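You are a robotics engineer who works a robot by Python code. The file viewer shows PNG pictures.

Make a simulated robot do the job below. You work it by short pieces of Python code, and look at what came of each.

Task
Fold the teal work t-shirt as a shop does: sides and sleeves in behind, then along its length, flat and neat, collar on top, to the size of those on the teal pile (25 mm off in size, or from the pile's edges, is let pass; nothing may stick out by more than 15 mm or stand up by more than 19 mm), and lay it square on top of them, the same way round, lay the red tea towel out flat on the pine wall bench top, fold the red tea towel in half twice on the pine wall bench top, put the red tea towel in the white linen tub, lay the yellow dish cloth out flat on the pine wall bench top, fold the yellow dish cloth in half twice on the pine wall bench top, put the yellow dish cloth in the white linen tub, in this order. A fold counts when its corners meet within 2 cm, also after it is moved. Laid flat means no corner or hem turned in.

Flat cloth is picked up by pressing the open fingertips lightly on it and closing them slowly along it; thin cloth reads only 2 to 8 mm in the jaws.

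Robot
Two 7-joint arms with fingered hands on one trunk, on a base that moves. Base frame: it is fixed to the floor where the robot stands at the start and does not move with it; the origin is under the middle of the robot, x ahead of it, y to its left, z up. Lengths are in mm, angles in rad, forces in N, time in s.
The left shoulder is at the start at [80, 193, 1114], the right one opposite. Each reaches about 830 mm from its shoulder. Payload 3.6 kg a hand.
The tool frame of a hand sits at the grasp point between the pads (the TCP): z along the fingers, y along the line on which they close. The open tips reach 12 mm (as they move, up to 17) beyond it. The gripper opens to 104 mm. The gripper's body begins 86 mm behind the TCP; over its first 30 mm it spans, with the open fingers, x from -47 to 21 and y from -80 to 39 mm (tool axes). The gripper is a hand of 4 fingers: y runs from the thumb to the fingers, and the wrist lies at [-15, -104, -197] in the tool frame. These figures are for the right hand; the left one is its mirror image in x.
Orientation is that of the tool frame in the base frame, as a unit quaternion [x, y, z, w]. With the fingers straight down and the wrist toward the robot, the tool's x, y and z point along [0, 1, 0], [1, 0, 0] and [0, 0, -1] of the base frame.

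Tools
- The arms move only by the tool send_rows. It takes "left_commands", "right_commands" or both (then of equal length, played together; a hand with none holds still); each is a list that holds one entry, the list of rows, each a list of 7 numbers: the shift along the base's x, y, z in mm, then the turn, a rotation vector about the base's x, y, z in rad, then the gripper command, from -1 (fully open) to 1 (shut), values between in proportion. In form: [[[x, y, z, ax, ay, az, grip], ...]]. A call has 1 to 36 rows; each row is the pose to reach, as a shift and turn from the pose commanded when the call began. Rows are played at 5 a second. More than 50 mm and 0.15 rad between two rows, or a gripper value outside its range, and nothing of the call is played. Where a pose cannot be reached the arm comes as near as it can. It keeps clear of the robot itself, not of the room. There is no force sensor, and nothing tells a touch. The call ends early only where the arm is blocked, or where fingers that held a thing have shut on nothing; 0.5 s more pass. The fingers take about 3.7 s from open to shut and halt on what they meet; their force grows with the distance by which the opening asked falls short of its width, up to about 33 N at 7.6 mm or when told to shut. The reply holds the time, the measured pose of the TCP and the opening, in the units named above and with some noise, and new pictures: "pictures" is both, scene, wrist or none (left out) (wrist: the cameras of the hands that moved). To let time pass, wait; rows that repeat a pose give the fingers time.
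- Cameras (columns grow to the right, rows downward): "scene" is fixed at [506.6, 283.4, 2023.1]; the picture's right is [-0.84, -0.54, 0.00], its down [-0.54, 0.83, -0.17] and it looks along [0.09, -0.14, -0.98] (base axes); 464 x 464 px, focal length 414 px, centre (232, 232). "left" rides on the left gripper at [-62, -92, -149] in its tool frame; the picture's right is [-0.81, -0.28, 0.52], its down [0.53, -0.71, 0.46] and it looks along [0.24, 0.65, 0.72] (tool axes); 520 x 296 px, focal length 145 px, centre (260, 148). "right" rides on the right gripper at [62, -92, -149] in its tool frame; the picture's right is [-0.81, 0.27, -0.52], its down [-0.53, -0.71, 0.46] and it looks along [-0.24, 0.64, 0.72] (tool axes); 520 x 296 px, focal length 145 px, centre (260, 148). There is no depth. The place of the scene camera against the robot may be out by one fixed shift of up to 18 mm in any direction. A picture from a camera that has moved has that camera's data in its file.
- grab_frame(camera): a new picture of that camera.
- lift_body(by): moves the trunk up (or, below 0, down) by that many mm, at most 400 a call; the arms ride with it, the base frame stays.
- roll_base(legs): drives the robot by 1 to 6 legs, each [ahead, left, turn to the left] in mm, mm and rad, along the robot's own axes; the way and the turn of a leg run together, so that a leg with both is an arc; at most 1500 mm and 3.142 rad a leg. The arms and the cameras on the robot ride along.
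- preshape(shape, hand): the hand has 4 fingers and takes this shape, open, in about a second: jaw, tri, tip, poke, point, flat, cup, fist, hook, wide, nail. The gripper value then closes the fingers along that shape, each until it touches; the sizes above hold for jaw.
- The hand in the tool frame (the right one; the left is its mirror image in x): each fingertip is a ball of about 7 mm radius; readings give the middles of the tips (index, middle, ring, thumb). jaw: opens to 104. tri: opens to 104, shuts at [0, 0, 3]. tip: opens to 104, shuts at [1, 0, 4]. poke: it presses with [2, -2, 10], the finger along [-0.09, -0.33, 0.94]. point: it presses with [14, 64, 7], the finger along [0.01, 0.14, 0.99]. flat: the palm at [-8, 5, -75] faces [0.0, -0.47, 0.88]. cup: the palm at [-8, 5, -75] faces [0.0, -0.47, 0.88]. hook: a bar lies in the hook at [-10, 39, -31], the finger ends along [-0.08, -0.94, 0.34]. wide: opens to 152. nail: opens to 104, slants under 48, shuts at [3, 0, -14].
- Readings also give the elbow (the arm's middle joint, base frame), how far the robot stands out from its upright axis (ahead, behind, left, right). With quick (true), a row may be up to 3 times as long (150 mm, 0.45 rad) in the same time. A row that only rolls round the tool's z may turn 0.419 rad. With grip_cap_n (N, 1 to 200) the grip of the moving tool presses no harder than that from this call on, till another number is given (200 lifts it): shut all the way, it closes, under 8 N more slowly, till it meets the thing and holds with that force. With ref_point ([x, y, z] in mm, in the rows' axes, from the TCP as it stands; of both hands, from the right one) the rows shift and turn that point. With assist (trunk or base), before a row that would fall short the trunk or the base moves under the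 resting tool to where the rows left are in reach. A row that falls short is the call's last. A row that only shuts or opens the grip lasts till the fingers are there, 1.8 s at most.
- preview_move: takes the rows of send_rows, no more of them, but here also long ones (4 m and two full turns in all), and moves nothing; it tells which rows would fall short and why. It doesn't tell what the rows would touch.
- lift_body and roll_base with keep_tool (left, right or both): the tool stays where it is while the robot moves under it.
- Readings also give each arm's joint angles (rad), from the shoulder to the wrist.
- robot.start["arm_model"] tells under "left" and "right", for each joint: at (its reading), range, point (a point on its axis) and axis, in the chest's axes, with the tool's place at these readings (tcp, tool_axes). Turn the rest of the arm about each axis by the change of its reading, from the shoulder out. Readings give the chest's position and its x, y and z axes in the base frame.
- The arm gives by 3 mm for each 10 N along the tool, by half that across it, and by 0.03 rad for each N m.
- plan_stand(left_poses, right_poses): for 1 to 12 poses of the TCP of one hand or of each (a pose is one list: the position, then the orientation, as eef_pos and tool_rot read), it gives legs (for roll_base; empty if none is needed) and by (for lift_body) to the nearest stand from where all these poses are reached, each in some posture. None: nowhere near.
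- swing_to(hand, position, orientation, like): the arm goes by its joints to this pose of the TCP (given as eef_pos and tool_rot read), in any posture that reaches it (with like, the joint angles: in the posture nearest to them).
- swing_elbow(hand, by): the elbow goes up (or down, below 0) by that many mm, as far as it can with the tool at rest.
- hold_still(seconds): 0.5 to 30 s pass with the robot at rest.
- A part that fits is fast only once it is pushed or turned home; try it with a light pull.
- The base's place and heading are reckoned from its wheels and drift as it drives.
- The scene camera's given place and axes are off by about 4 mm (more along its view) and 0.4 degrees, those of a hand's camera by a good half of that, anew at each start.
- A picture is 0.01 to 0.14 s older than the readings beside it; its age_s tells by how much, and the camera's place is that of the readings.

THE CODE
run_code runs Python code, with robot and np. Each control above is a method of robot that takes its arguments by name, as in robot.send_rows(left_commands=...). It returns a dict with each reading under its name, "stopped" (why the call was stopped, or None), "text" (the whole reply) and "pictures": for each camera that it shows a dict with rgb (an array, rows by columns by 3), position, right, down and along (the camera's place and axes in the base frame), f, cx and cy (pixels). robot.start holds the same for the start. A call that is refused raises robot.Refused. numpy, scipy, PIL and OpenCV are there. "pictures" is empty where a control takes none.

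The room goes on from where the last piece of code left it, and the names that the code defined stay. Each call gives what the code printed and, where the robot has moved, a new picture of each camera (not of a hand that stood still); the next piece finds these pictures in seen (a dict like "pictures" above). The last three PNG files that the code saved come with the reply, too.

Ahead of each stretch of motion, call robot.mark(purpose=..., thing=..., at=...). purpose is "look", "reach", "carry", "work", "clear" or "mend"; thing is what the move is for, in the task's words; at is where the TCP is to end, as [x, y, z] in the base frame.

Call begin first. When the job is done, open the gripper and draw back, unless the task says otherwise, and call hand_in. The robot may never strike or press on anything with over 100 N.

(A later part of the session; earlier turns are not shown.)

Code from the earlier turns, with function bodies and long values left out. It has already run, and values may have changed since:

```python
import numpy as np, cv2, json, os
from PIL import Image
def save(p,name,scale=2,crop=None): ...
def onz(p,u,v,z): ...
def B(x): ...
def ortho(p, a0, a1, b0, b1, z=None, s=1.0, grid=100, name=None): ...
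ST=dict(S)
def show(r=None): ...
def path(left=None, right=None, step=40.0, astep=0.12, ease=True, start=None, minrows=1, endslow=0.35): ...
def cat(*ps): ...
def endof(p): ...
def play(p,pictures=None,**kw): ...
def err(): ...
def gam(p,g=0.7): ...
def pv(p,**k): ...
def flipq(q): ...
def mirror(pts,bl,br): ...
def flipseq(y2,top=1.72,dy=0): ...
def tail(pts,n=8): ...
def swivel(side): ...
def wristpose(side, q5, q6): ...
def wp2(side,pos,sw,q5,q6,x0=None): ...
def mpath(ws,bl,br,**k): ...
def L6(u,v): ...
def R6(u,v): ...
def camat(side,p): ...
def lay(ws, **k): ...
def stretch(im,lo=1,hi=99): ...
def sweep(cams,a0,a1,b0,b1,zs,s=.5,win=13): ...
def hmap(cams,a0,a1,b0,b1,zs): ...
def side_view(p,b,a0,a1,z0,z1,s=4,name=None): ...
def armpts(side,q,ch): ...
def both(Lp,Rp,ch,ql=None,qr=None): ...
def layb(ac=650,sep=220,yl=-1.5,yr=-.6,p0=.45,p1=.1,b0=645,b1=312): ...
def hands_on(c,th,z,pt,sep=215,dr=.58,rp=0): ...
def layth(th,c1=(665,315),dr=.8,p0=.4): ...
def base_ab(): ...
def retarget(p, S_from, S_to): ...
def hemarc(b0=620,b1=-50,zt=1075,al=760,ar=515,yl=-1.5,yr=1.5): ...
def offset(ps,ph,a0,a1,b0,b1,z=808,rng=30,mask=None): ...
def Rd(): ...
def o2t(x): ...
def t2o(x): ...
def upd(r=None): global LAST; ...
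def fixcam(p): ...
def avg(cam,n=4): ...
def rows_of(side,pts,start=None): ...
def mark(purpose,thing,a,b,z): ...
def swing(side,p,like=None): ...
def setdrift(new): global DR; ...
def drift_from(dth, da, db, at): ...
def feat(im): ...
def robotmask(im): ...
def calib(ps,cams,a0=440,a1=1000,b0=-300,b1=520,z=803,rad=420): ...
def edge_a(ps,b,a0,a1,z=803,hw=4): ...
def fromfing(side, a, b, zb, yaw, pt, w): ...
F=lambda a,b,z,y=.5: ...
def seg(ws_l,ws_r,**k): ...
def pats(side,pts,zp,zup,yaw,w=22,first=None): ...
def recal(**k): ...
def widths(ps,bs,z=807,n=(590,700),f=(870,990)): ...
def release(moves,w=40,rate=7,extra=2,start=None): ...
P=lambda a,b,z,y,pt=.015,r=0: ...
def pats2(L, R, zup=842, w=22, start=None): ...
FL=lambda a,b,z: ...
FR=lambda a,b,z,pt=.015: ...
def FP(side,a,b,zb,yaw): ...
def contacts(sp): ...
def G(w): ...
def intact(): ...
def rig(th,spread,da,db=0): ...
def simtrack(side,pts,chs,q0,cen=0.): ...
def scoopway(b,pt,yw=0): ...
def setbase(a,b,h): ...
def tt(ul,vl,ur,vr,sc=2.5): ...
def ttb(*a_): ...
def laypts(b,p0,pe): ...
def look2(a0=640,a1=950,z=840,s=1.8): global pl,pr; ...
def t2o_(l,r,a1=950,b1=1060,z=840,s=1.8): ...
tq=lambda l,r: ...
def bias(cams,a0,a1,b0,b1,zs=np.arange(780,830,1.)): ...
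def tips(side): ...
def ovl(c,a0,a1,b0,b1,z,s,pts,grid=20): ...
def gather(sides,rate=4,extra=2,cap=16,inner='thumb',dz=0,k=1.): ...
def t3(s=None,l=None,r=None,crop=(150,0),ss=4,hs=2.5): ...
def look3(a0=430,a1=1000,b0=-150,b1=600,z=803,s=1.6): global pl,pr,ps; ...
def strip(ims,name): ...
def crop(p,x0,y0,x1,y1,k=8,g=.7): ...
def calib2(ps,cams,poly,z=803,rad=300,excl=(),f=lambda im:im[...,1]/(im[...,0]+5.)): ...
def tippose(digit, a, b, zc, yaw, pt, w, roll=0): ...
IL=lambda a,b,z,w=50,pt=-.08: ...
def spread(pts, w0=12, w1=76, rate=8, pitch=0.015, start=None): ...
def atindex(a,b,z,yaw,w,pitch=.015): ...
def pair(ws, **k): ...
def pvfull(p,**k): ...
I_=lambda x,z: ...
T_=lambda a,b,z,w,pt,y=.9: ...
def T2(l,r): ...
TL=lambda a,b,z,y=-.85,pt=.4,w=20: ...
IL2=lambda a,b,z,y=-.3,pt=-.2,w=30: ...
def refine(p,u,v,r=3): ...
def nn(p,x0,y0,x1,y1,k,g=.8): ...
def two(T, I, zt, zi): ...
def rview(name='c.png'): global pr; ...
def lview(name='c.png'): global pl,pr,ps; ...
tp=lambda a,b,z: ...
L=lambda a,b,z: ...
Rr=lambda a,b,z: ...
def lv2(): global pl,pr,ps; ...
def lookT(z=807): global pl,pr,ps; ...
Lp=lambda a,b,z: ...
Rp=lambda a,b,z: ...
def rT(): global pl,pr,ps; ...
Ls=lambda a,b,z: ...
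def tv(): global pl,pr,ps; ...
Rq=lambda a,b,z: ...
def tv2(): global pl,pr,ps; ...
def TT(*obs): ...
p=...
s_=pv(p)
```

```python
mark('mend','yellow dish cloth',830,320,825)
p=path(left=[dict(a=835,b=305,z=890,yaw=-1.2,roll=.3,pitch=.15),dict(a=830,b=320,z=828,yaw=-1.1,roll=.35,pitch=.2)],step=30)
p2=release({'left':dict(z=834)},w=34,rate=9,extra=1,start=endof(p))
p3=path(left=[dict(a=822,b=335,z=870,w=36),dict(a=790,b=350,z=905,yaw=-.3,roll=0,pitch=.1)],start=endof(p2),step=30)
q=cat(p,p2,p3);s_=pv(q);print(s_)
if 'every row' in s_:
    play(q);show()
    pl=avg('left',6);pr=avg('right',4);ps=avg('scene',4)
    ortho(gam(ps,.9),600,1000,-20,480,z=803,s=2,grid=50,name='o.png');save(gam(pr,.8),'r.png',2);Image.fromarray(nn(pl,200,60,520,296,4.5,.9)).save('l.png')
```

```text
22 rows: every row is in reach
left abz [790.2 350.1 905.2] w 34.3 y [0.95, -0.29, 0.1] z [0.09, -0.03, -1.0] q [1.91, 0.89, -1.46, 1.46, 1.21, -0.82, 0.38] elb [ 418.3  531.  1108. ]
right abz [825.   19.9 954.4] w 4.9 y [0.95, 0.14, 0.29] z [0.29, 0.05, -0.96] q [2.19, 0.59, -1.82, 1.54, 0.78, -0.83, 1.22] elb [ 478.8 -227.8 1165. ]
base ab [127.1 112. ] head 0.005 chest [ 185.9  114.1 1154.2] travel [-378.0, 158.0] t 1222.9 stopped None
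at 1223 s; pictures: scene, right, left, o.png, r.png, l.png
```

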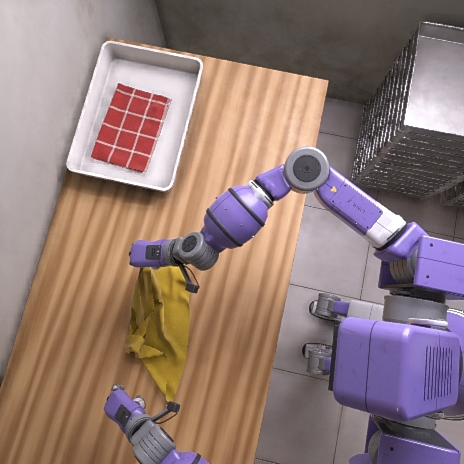

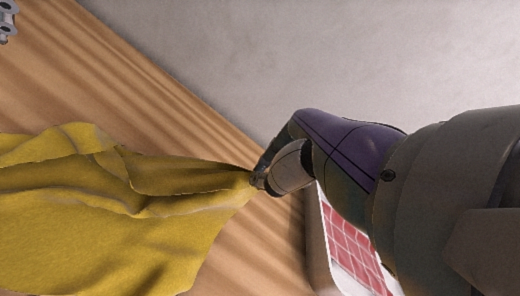

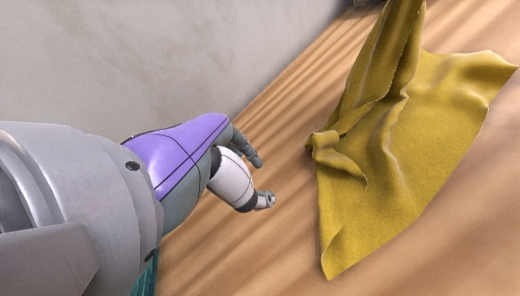

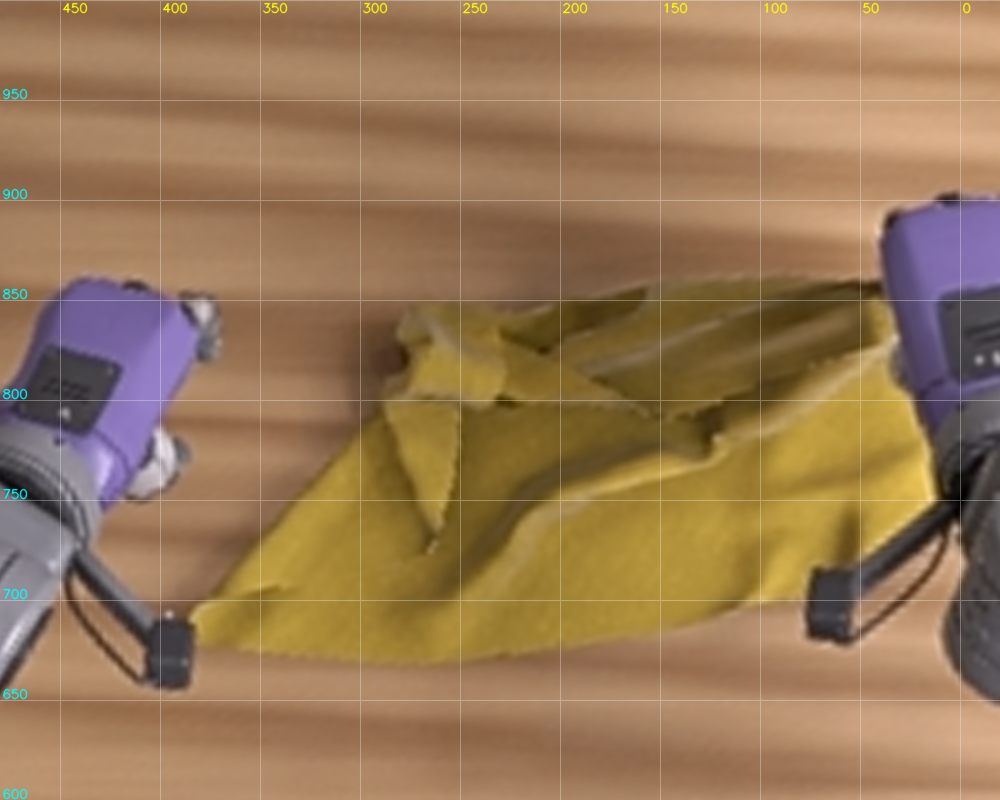

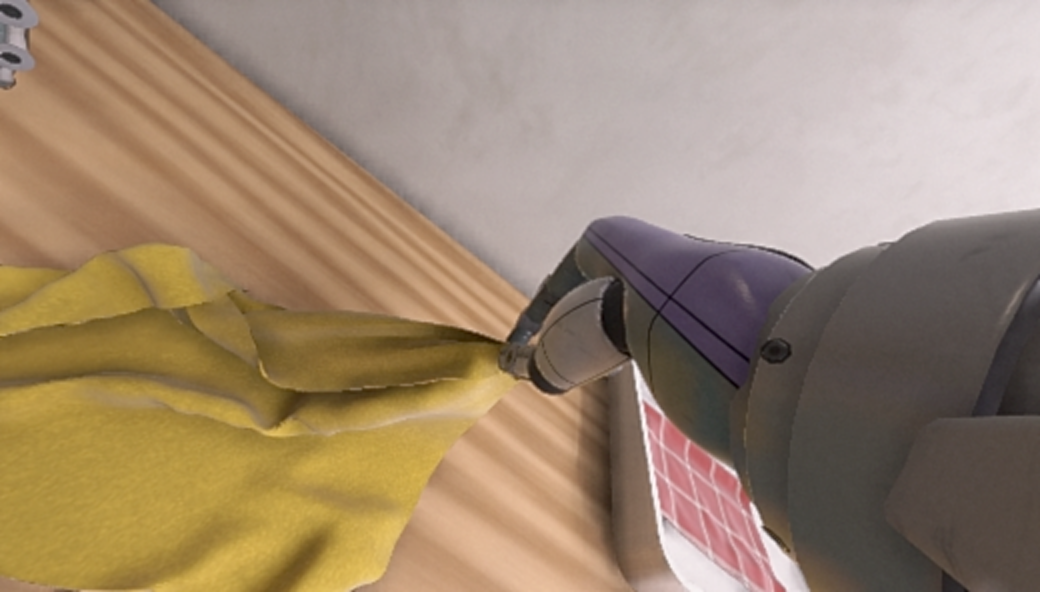

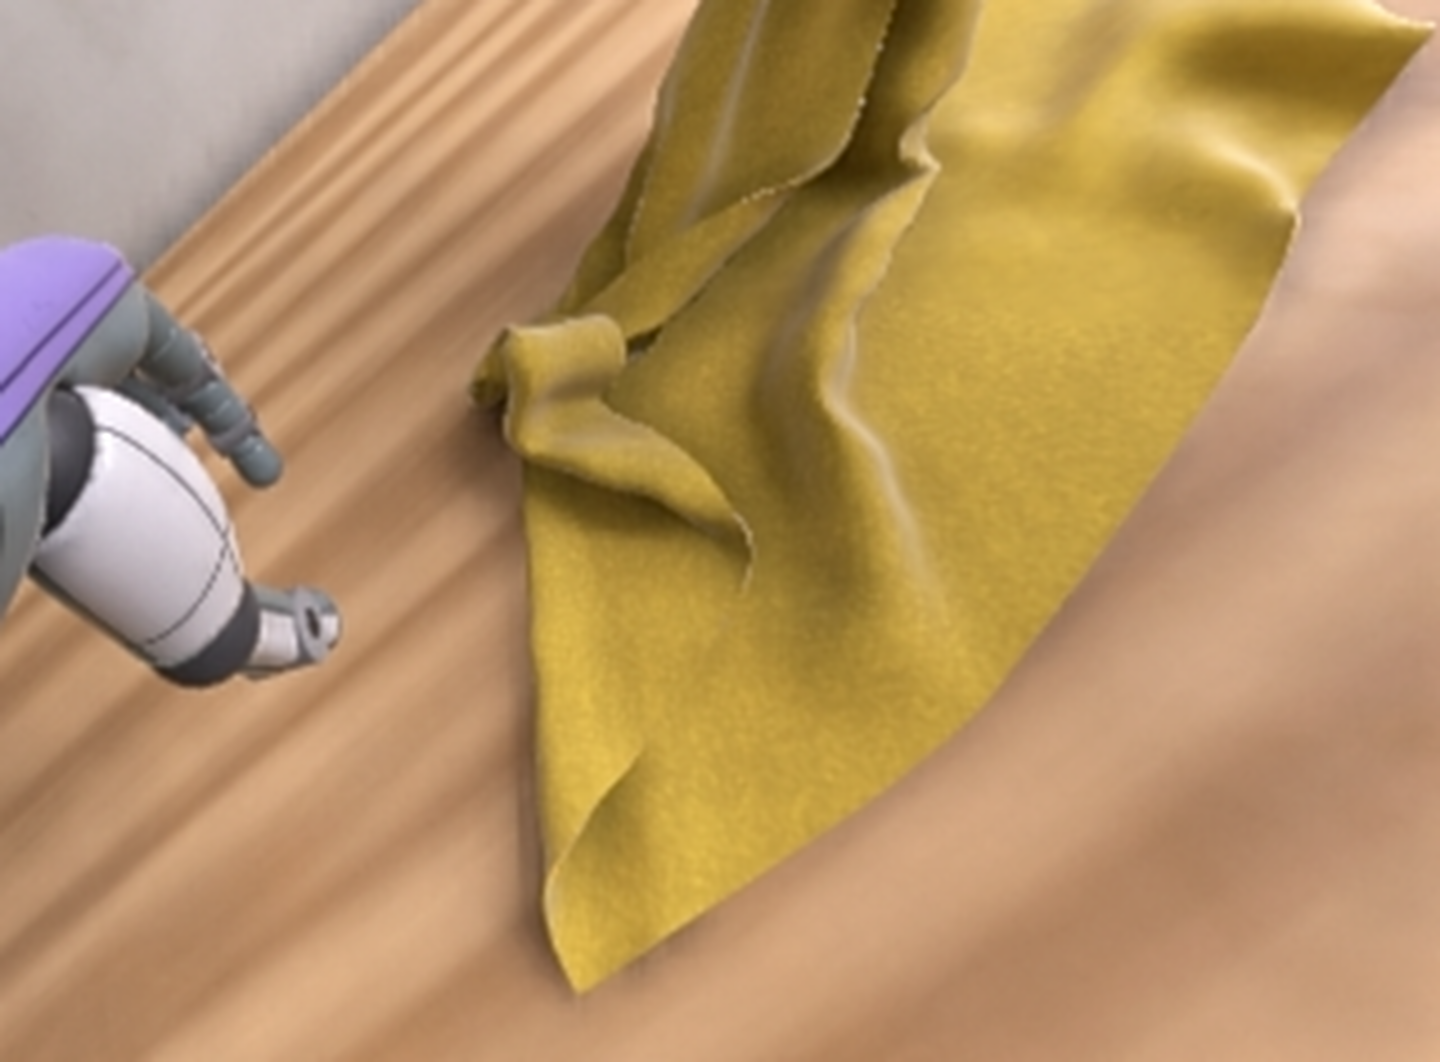

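```python
c1=B(onz(pl,200+580/4.5,60+993/4.5,802));c4=B(onz(pl,200+1435/4.5,60+25/4.5,802));print(c1,c4)
mark('clear','yellow dish cloth',865,5,880)
p=path(right=[dict(a=862,b=12,z=885,pitch=.4),dict(a=885,b=8,z=835,pitch=.45,yaw=.1)],step=30)
p2=release({'right':dict(z=842)},w=34,rate=9,extra=1,start=endof(p))
q=cat(p,p2);s_=pv(q);print(s_)
if 'every row' in s_:
    play(q)
    mark('reach','yellow dish cloth',730,20,860)
    p=path(left=[dict(a=760,b=365,z=895),dict(a=712,b=375,z=865,yaw=-.15,pitch=0,w=42)],right=[dict(a=868,b=5,z=880,w=40),dict(a=745,b=10,z=865,yaw=.1,pitch=0,w=42)],step=34);print(pv(p));play(p);show()
    pl=avg('left',6);pr=avg('right',6);ps=avg('scene',4)
    ortho(gam(ps,.9),600,1000,-60,480,z=803,s=2,grid=50,name='o.png');save(gam(pr,.8),'r.png',2.5);save(gam(pl,.9),'l.png',2.5)
```

```text
[686.8 379.6 802. ] [710.   23.2 802. ]
12 rows: every row is in reach
8 rows: every row is in reach
left abz [711.7 375.1 865.2] w 40.8 y [0.99, -0.15, 0.0] z [0.0, -0.0, -1.0] q [1.86, 1.07, -1.52, 1.76, 1.02, -0.91, 0.71] elb [ 372.8  566.6 1103. ]
right abz [744.5   9.2 864.8] w 40.3 y [0.99, 0.1, 0.0] z [0.0, -0.0, -1.0] q [2.11, 0.63, -1.85, 1.66, 0.94, -0.98, 1.2] elb [ 473.8 -238.9 1139. ]
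base ab [127.1 112. ] head 0.005 chest [ 186.   114.2 1152.4] travel [-378.0, 158.0] t 1227.7 stopped None
at 1228 s; pictures: scene, right, left, o.png, r.png, l.png
```

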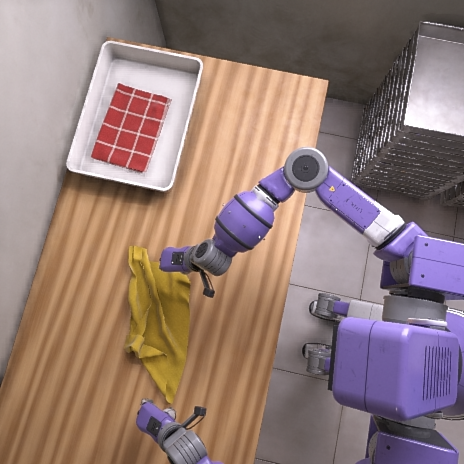

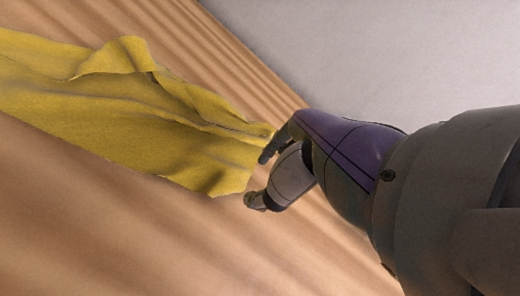

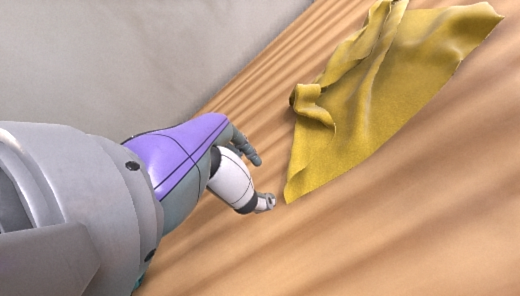

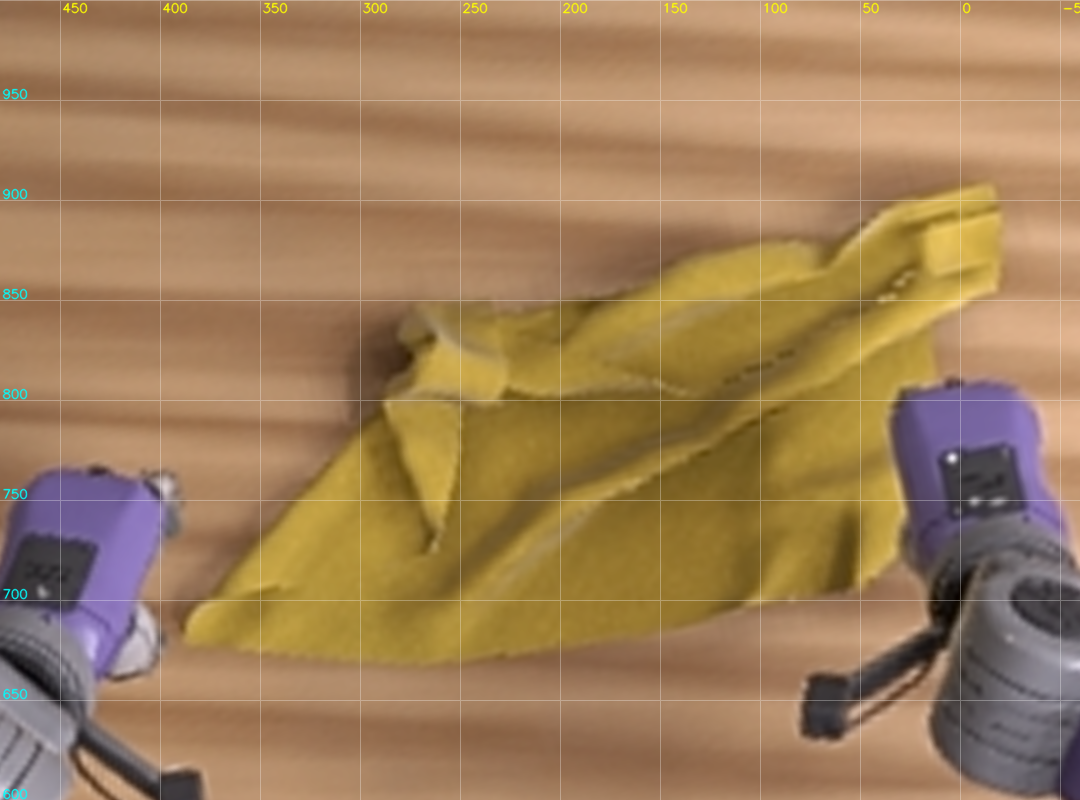

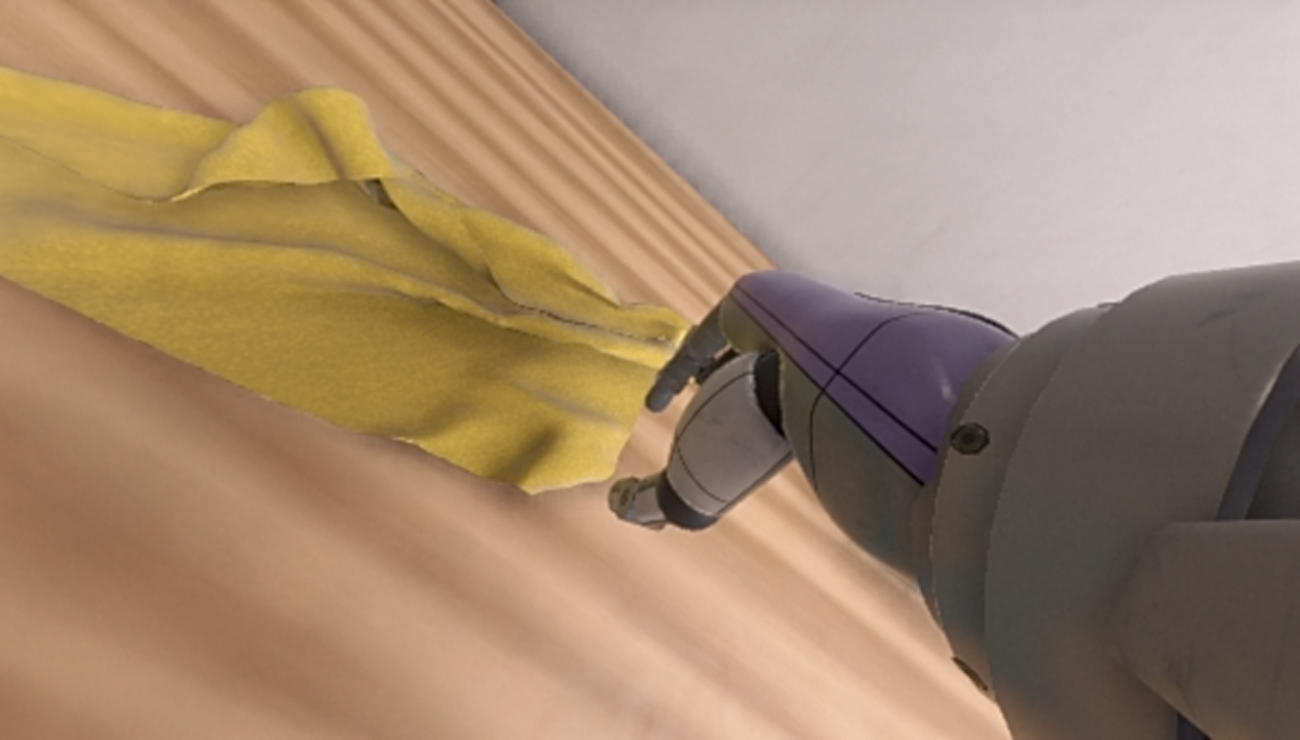

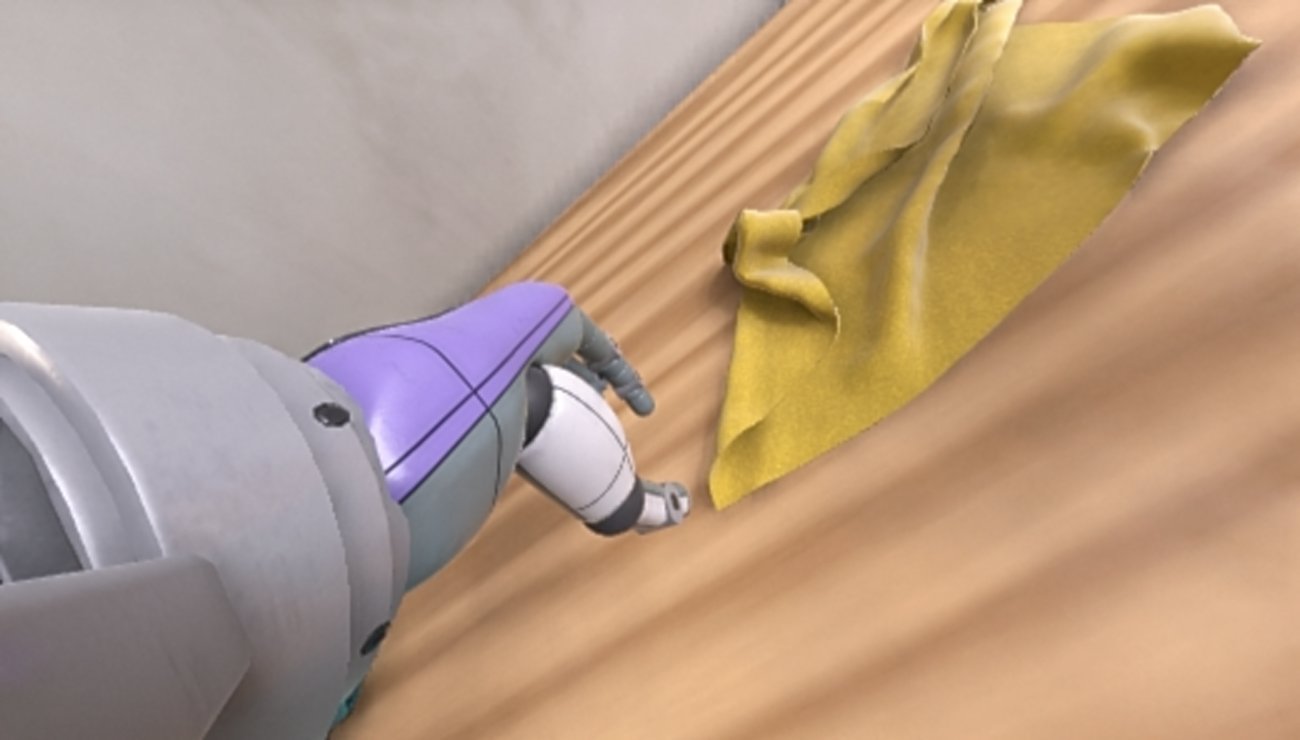

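```python
strip([ortho(gam(pl,.9),650,800,260,410,z=802,s=5.5,grid=20),ortho(gam(pr,.8),660,810,-20,140,z=802,s=5.5,grid=20)],'o.png')
strip([nn(pl,270,70,370,215,6.5,.9),nn(pr,150,125,270,210,9,.7)],'a.png')
strip([nn(pl,420,0,520,90,9,.9),nn(pr,55,25,185,100,7,.7)],'b.png')
```

```text
at 1228 s; pictures: o.png, a.png, b.png
```

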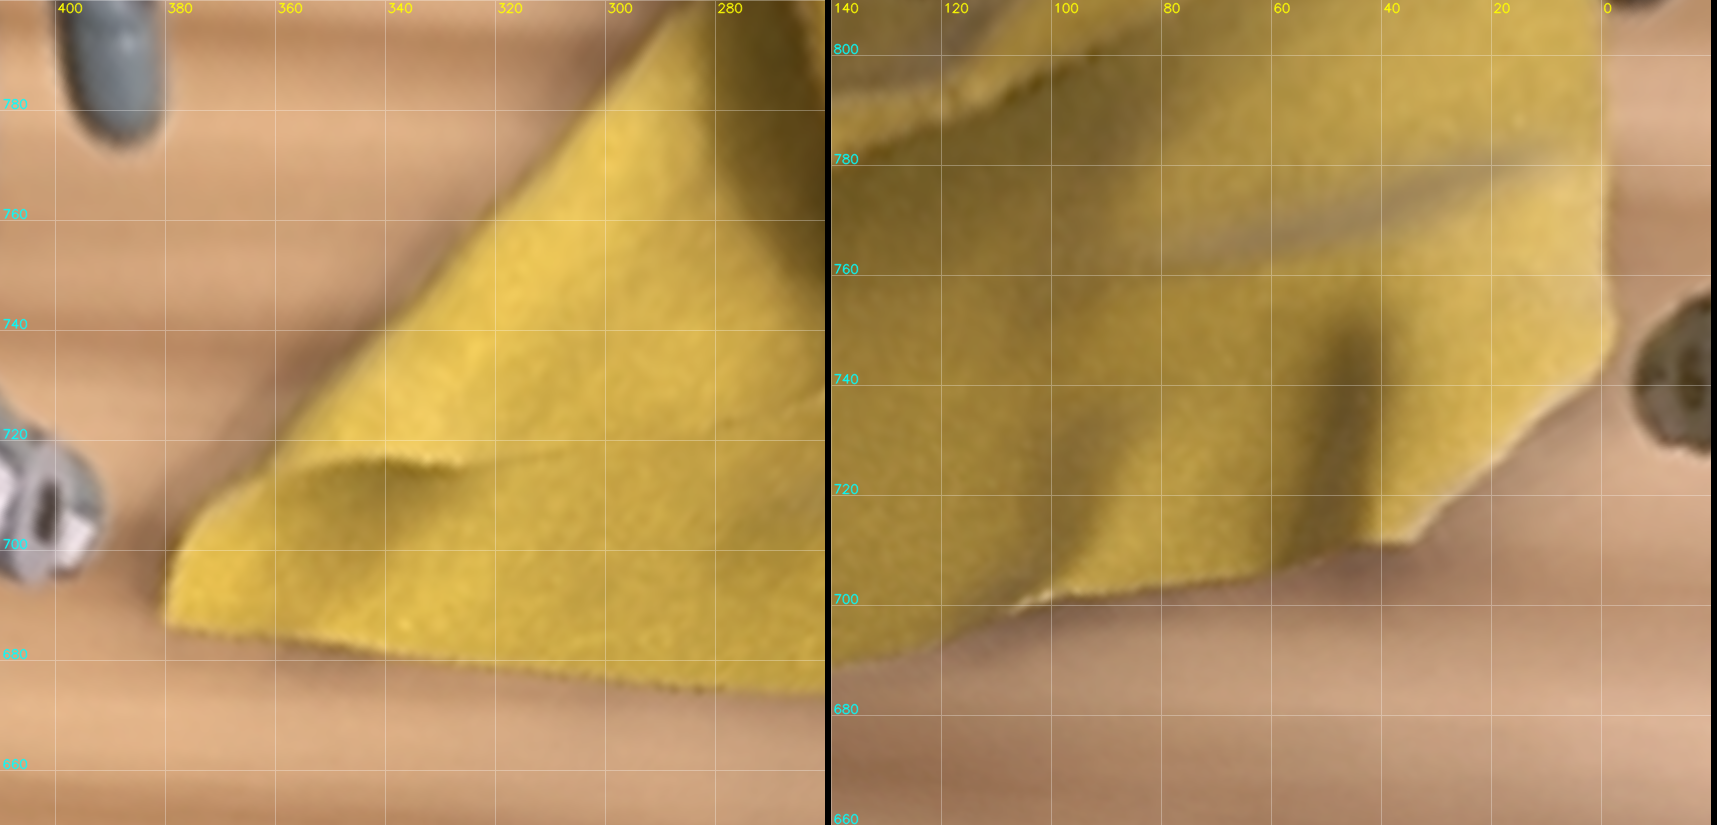

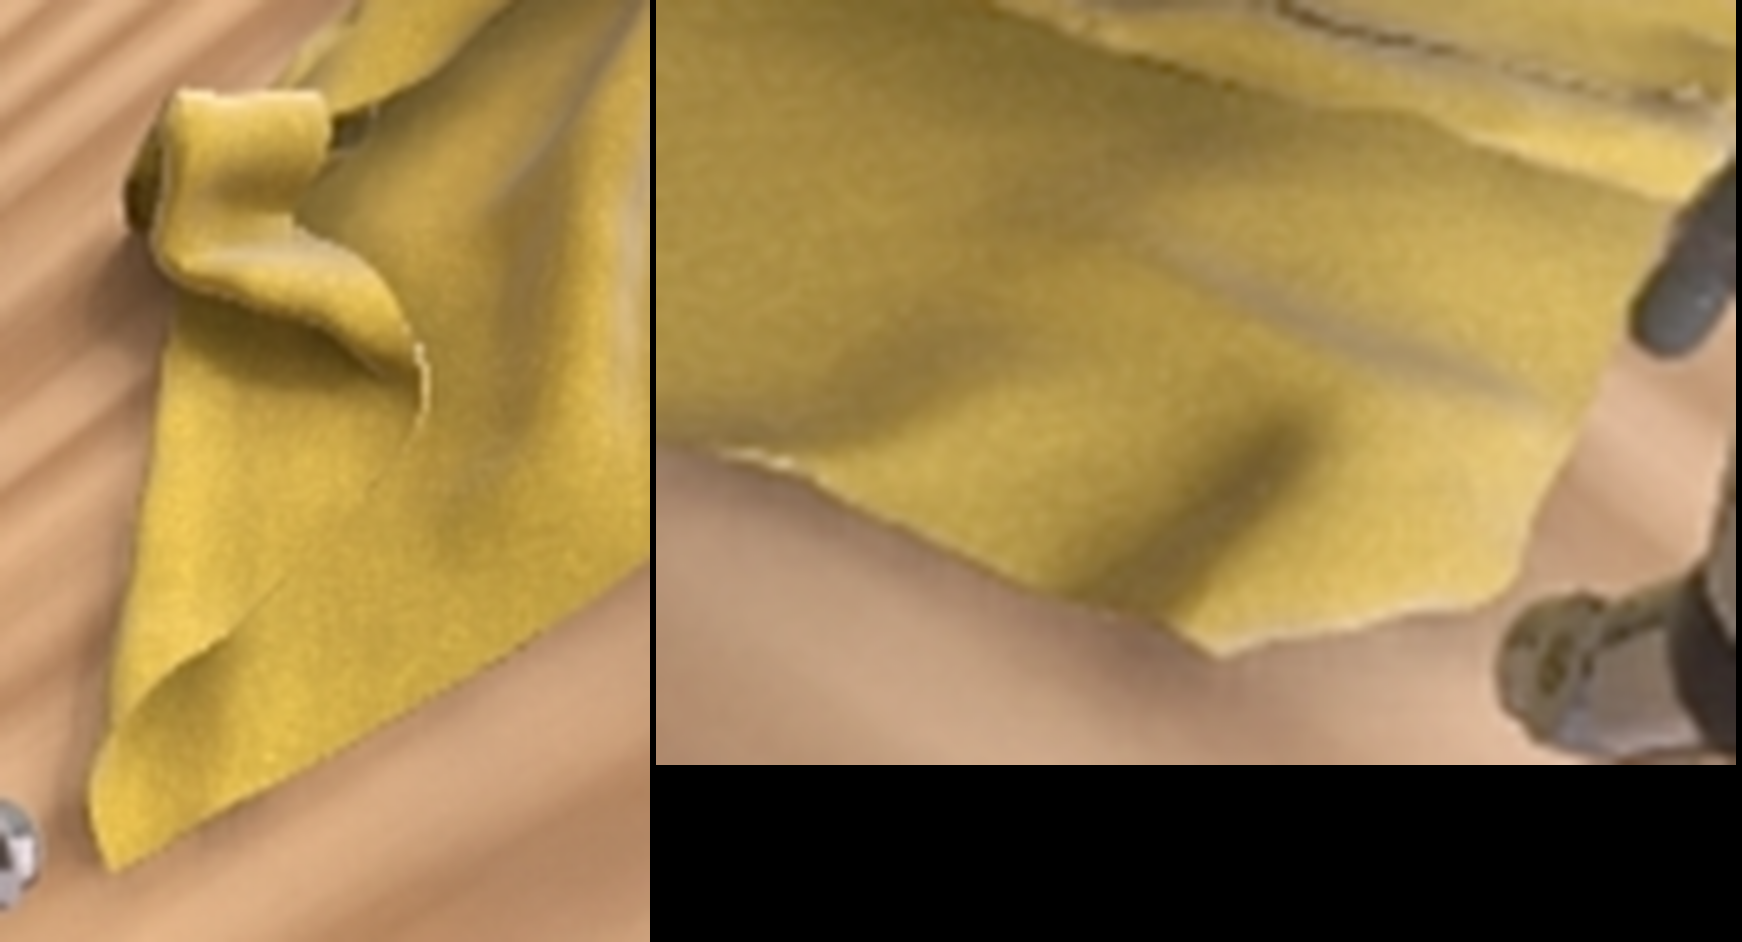

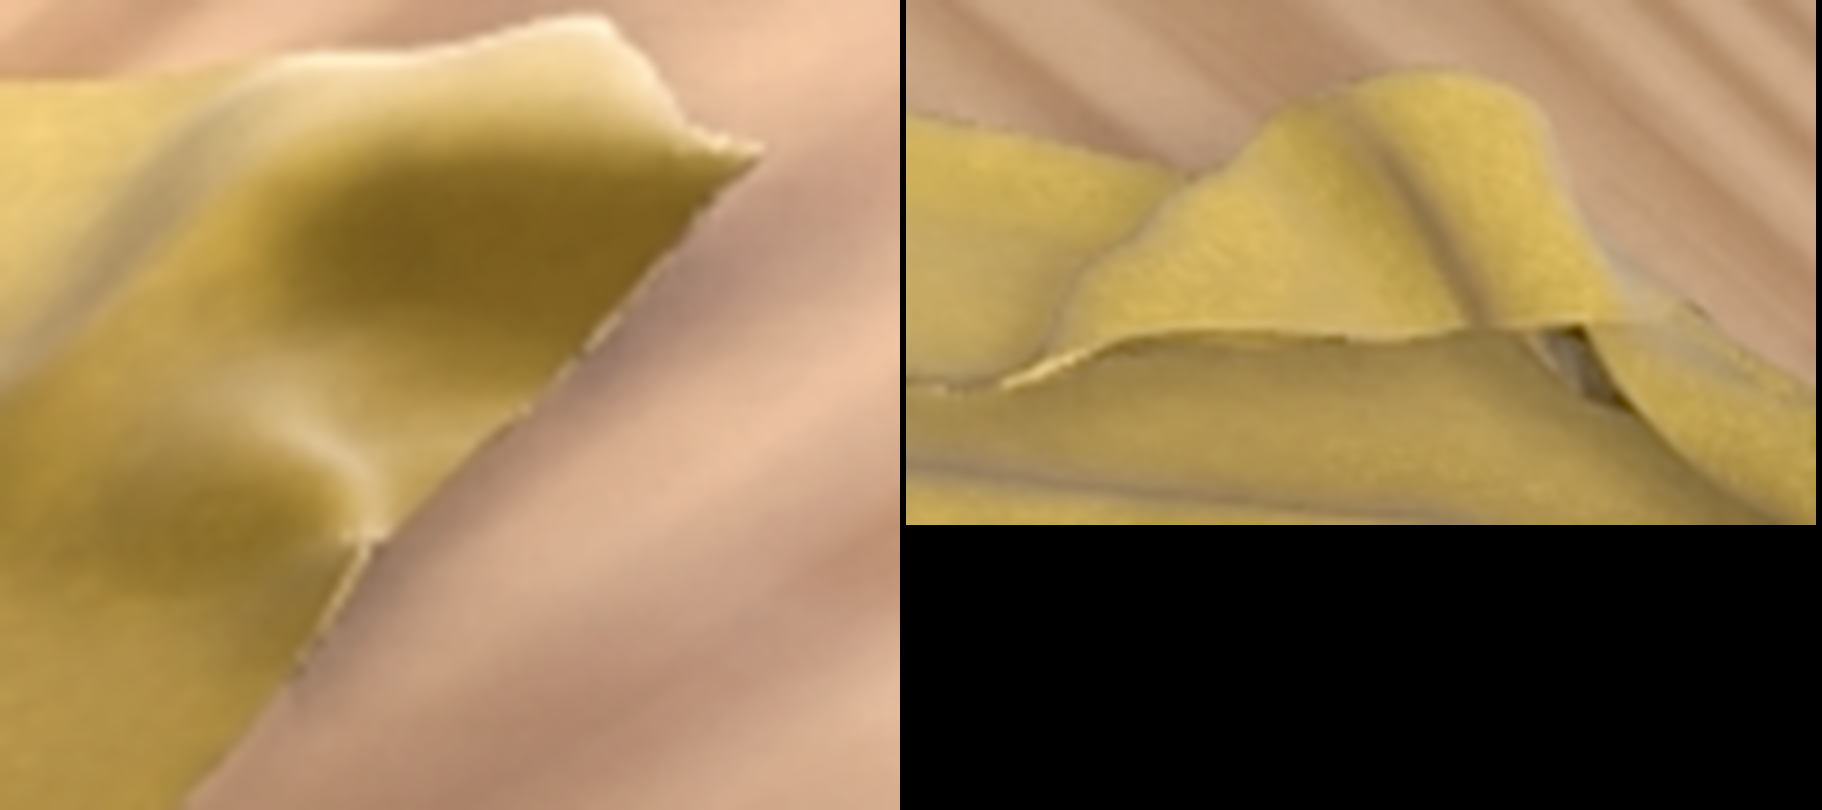

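```python
def pinch2(gs,k=0.,n=10,cap=20,via=None,hover=22):
    # gs: side->pose; come down and close in one call. k>0: the thumb moves less
    gs={s:np.array(g,float) for s,g in gs.items()}
    w={s:([] if via is None else list(via[s]))+[tuple(g+[0,0,hover,0,0,0,0]),tuple(g)] for s,g in gs.items()}
    p=path(step=30,endslow=.2,**w);out={}
    for s,g in gs.items():
        e=np.array([np.cos(g[3]),np.sin(g[3])]);rows=[g];kk=k[s] if isinstance(k,dict) else k
        for i in range(1,n+1):
            q=g.copy();q[6]=g[6]*(1-i/n);q[:2]-=e*(g[6]-q[6])/2*kk;rows.append(q)
        out[s]=np.vstack([p[s],rows,[rows[-1]]*2])
    return out
gl=two((692,367),(707,320),808.8,808.1);gr=two((712,76),(762,88),808.7,807.0);print(np.round(gl,2),np.round(gr,2))
q=pinch2(dict(left=gl,right=gr),k=.3);s_=pv(q);print(s_)
if 'every row' in s_:
    mark('reach','yellow dish cloth',*gl[:3]);play(q,grip_cap_n=20);show();print(tips('left'),tips('right'))
    pl=avg('left',4);pr=avg('right',4)
    strip([nn(pl,220,120,340,240,7,.9),nn(pr,180,120,300,240,7,.6)],'a.png')
```

```text
[699.7 342.9 811.7  -1.3   0.    0.   35.3] [737.7  82.2 811.1   0.2  -0.    0.   37.4]
26 rows: every row is in reach
left abz [698.2 347.5 812.4] w 6.8 y [0.3, -0.95, 0.01] z [0.0, -0.01, -1.0] q [1.72, 0.89, -1.41, 1.27, 1.97, -1.01, -1.11] elb [ 408.1  531.7 1068. ]
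right abz [731.9  80.8 810.7] w 6.2 y [0.97, 0.23, -0.02] z [-0.02, -0.0, -1.0] q [1.99, 0.46, -1.86, 1.55, 0.86, -0.91, 1.2] elb [ 494.  -189.4 1106. ]
base ab [127.1 111.9] head 0.005 chest [ 185.7  114.1 1153.6] travel [-378.0, 158.0] t 1235.1 stopped None
[[697.6, 339.9, 809.6], [695.5, 354.2, 810.2]] [[737.0, 84.1, 809.2], [731.5, 78.0, 809.9]]
at 1235 s; pictures: scene, right, left, a.png
```

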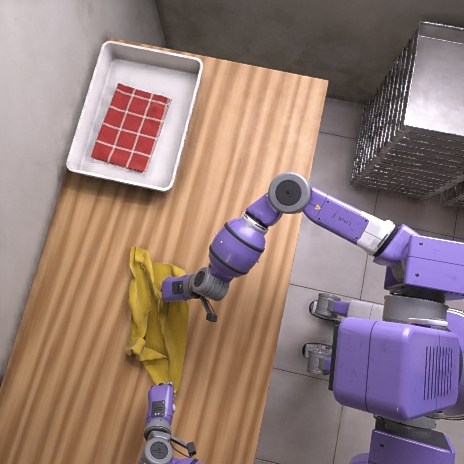

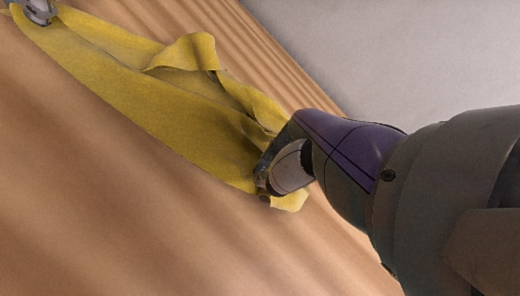

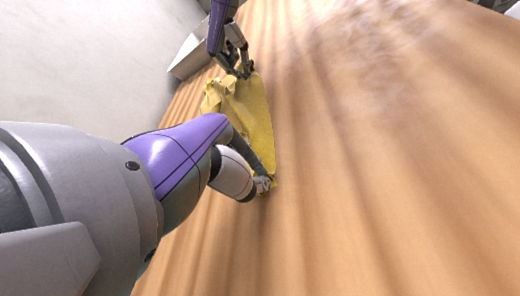

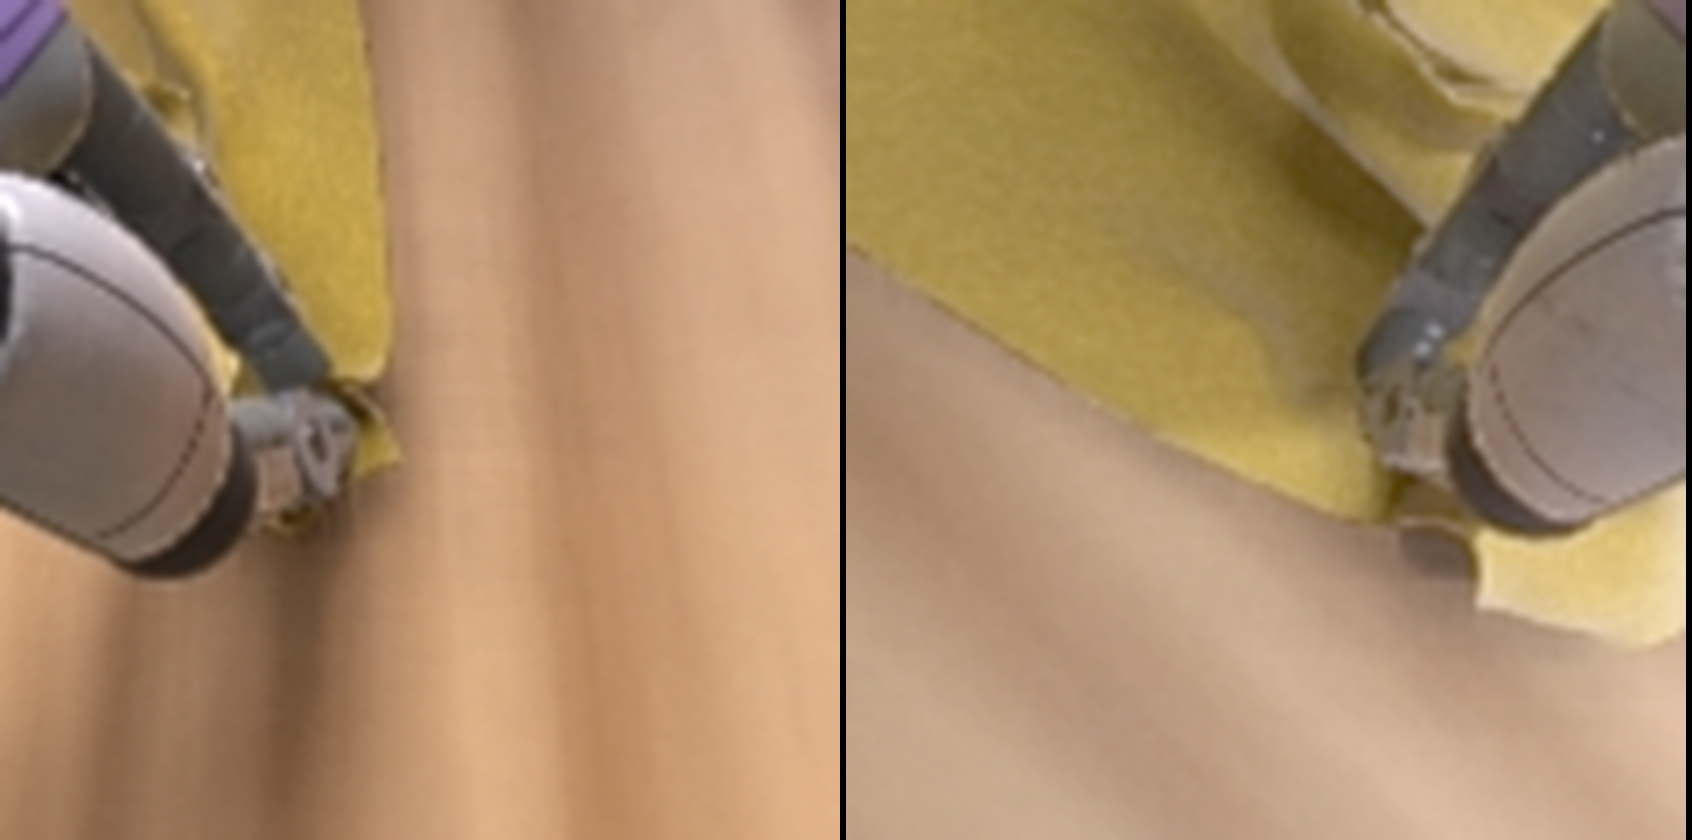

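```python
print(ST['right_fingertips'],ST['left_fingertips'])
strip([ortho(gam(pr,.7),660,810,0,160,z=802,s=5.5,grid=20),nn(pr,215,150,315,225,9,.6)],'o.png')
```

```text
[[2.1, 5.7, 1.4], [-7.7, -2.9, -58.8], [-24.6, -3.7, -65.5], [-2.6, -1.0, 0.8]] [[-2.9, 7.0, 2.8], [8.1, -1.3, -59.1], [24.7, -3.7, -64.9], [-0.6, -7.2, 2.1]]
at 1235 s; pictures: o.png
```

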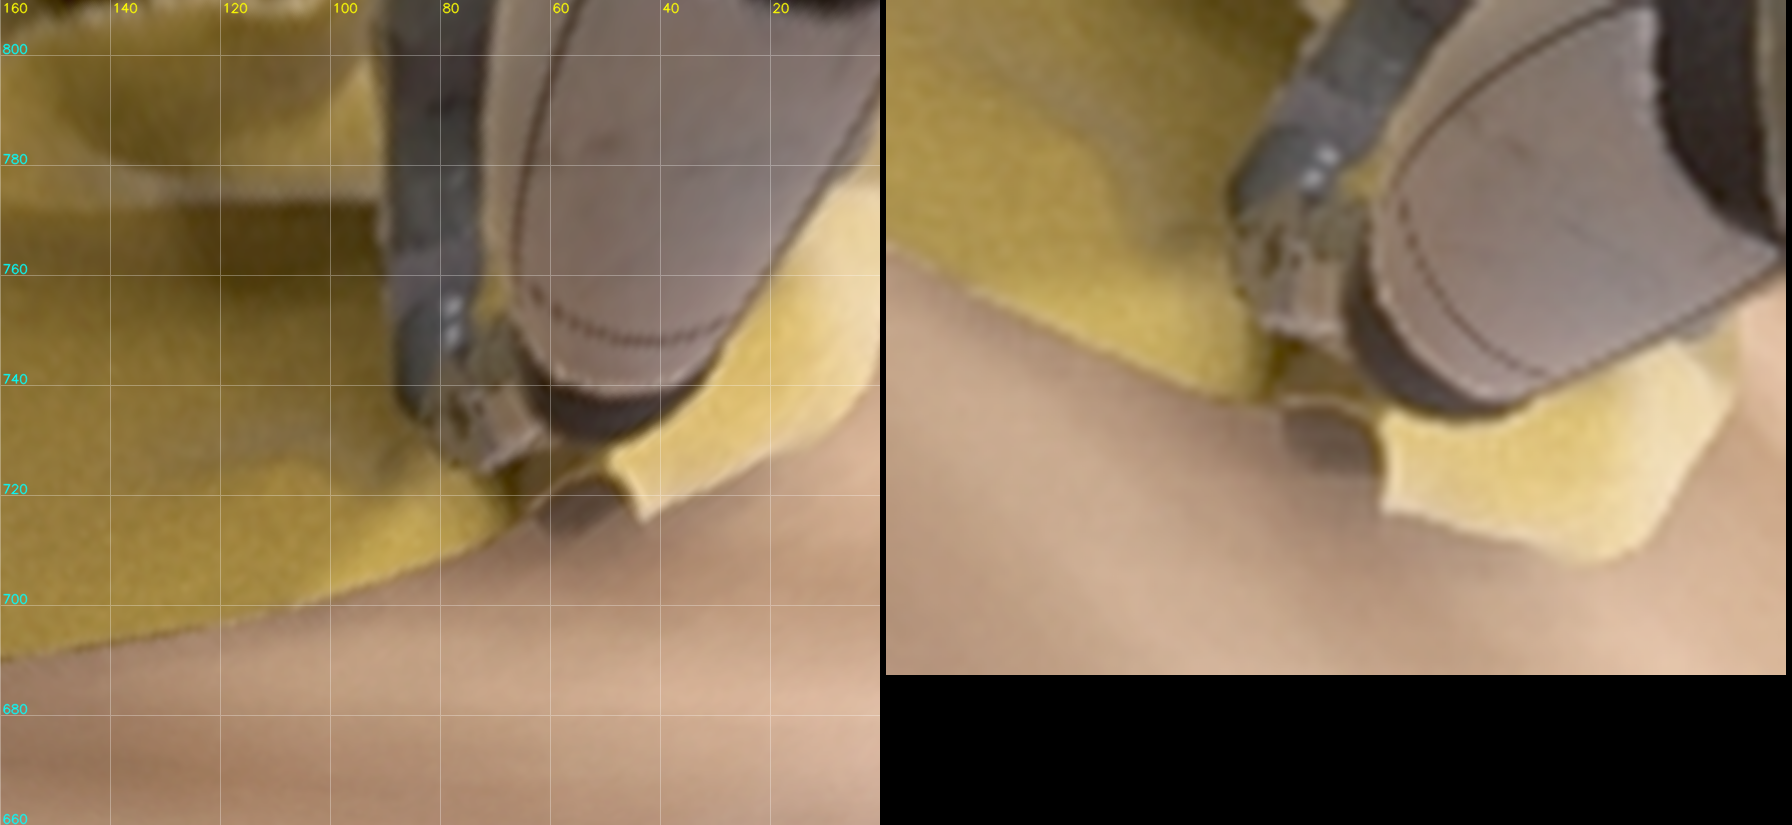

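```python
mark('work','yellow dish cloth',740,80,860)
p=path(left=[dict(a=706,b=345,z=850)],right=[dict(a=738,b=82,z=850)],step=14);r=play(p);show();print(ST['right_fingertips'])
pr=avg('right',4);pl=avg('left',4)
strip([nn(pl,200,60,400,260,4,.9),nn(pr,130,100,330,260,5,.6)],'a.png')
```

```text
STOPPED stopped in row 5 (right hand): the held thing left the tool; the commanded pose is now the measured one
time_s: 1236.9
left_eef_pos: [571.5, 523.8, 850.5]
left_tool_rot: [0.961, 0.277, 0.002, 0.002]
left_gripper_width: 6.0
left_shape: tip
left_fingertips: [[-2.9, 7.0, 2.8], [8.1, -1.3, -59.1], [24.7, -3.7, -64.9], [-1.3, -7.9, 2.1]]
left_joint angles: [1.784, 0.887, -1.386, 1.283, 1.958, -1.08, -1.051]
left_elbow: [240.0, 630.0, 1083.0]
right_eef_pos: [668.5, 276.5, 848.7]
right_tool_rot: [0.515, 0.857, -0.006, -0.005]
right_gripper_width: 0.0
right_shape: tip
right_fingertips: [[1.5, 7.2, 3.6], [-8.4, -3.9, -49.6], [-25.3, -6.9, -58.6], [-0.7, -3.3, 2.8]]
right_joint angles: [2.065, 0.466, -1.841, 1.571, 0.949, -0.944, 1.154]
right_elbow: [503.0, -50.0, 1129.0]
left joints allow a turn about the tool's z of: [1.047, -4.014]
right joints allow a turn about the tool's z of: [1.745, -1.571]
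trunk travel left (down, up): [-378.0, 158.0]
robot x, y, heading: [70.0, 152.1, 0.26]
stands out: [660.0, 260.0, 480.0, 380.0]
chest position: [126.2, 169.0, 1154.6]
chest axes: [[0.8383, 0.2216, -0.4981], [-0.2555, 0.9668, 0.0], [0.4816, 0.1272, 0.8671]]
stopped in row 5 (right hand): the held thing left the tool; the commanded pose is now the measured one
left abz [706.2 345.1 850.5] w 6.0 y [0.3, -0.95, 0.0] z [0.0, -0.0, -1.0] q [1.78, 0.89, -1.39, 1.28, 1.96, -1.08, -1.05] elb [ 412.2  531.5 1083. ]
right abz [737.7  81.3 848.7] w 0.0 y [0.97, 0.23, -0.02] z [-0.02, -0.0, -1.0] q [2.06, 0.47, -1.84, 1.57, 0.95, -0.94, 1.15] elb [ 495.1 -192.8 1129. ]
base ab [127.1 112. ] head 0.005 chest [ 185.8  114.1 1154.6] travel [-378.0, 158.0] t 1236.9 stopped stopped in row 5 (right hand): the held thing left the tool; the commanded pose is now the measured one
[[1.5, 7.2, 3.6], [-8.4, -3.9, -49.6], [-25.3, -6.9, -58.6], [-0.7, -3.3, 2.8]]
at 1237 s; pictures: scene, right, left, a.png
```

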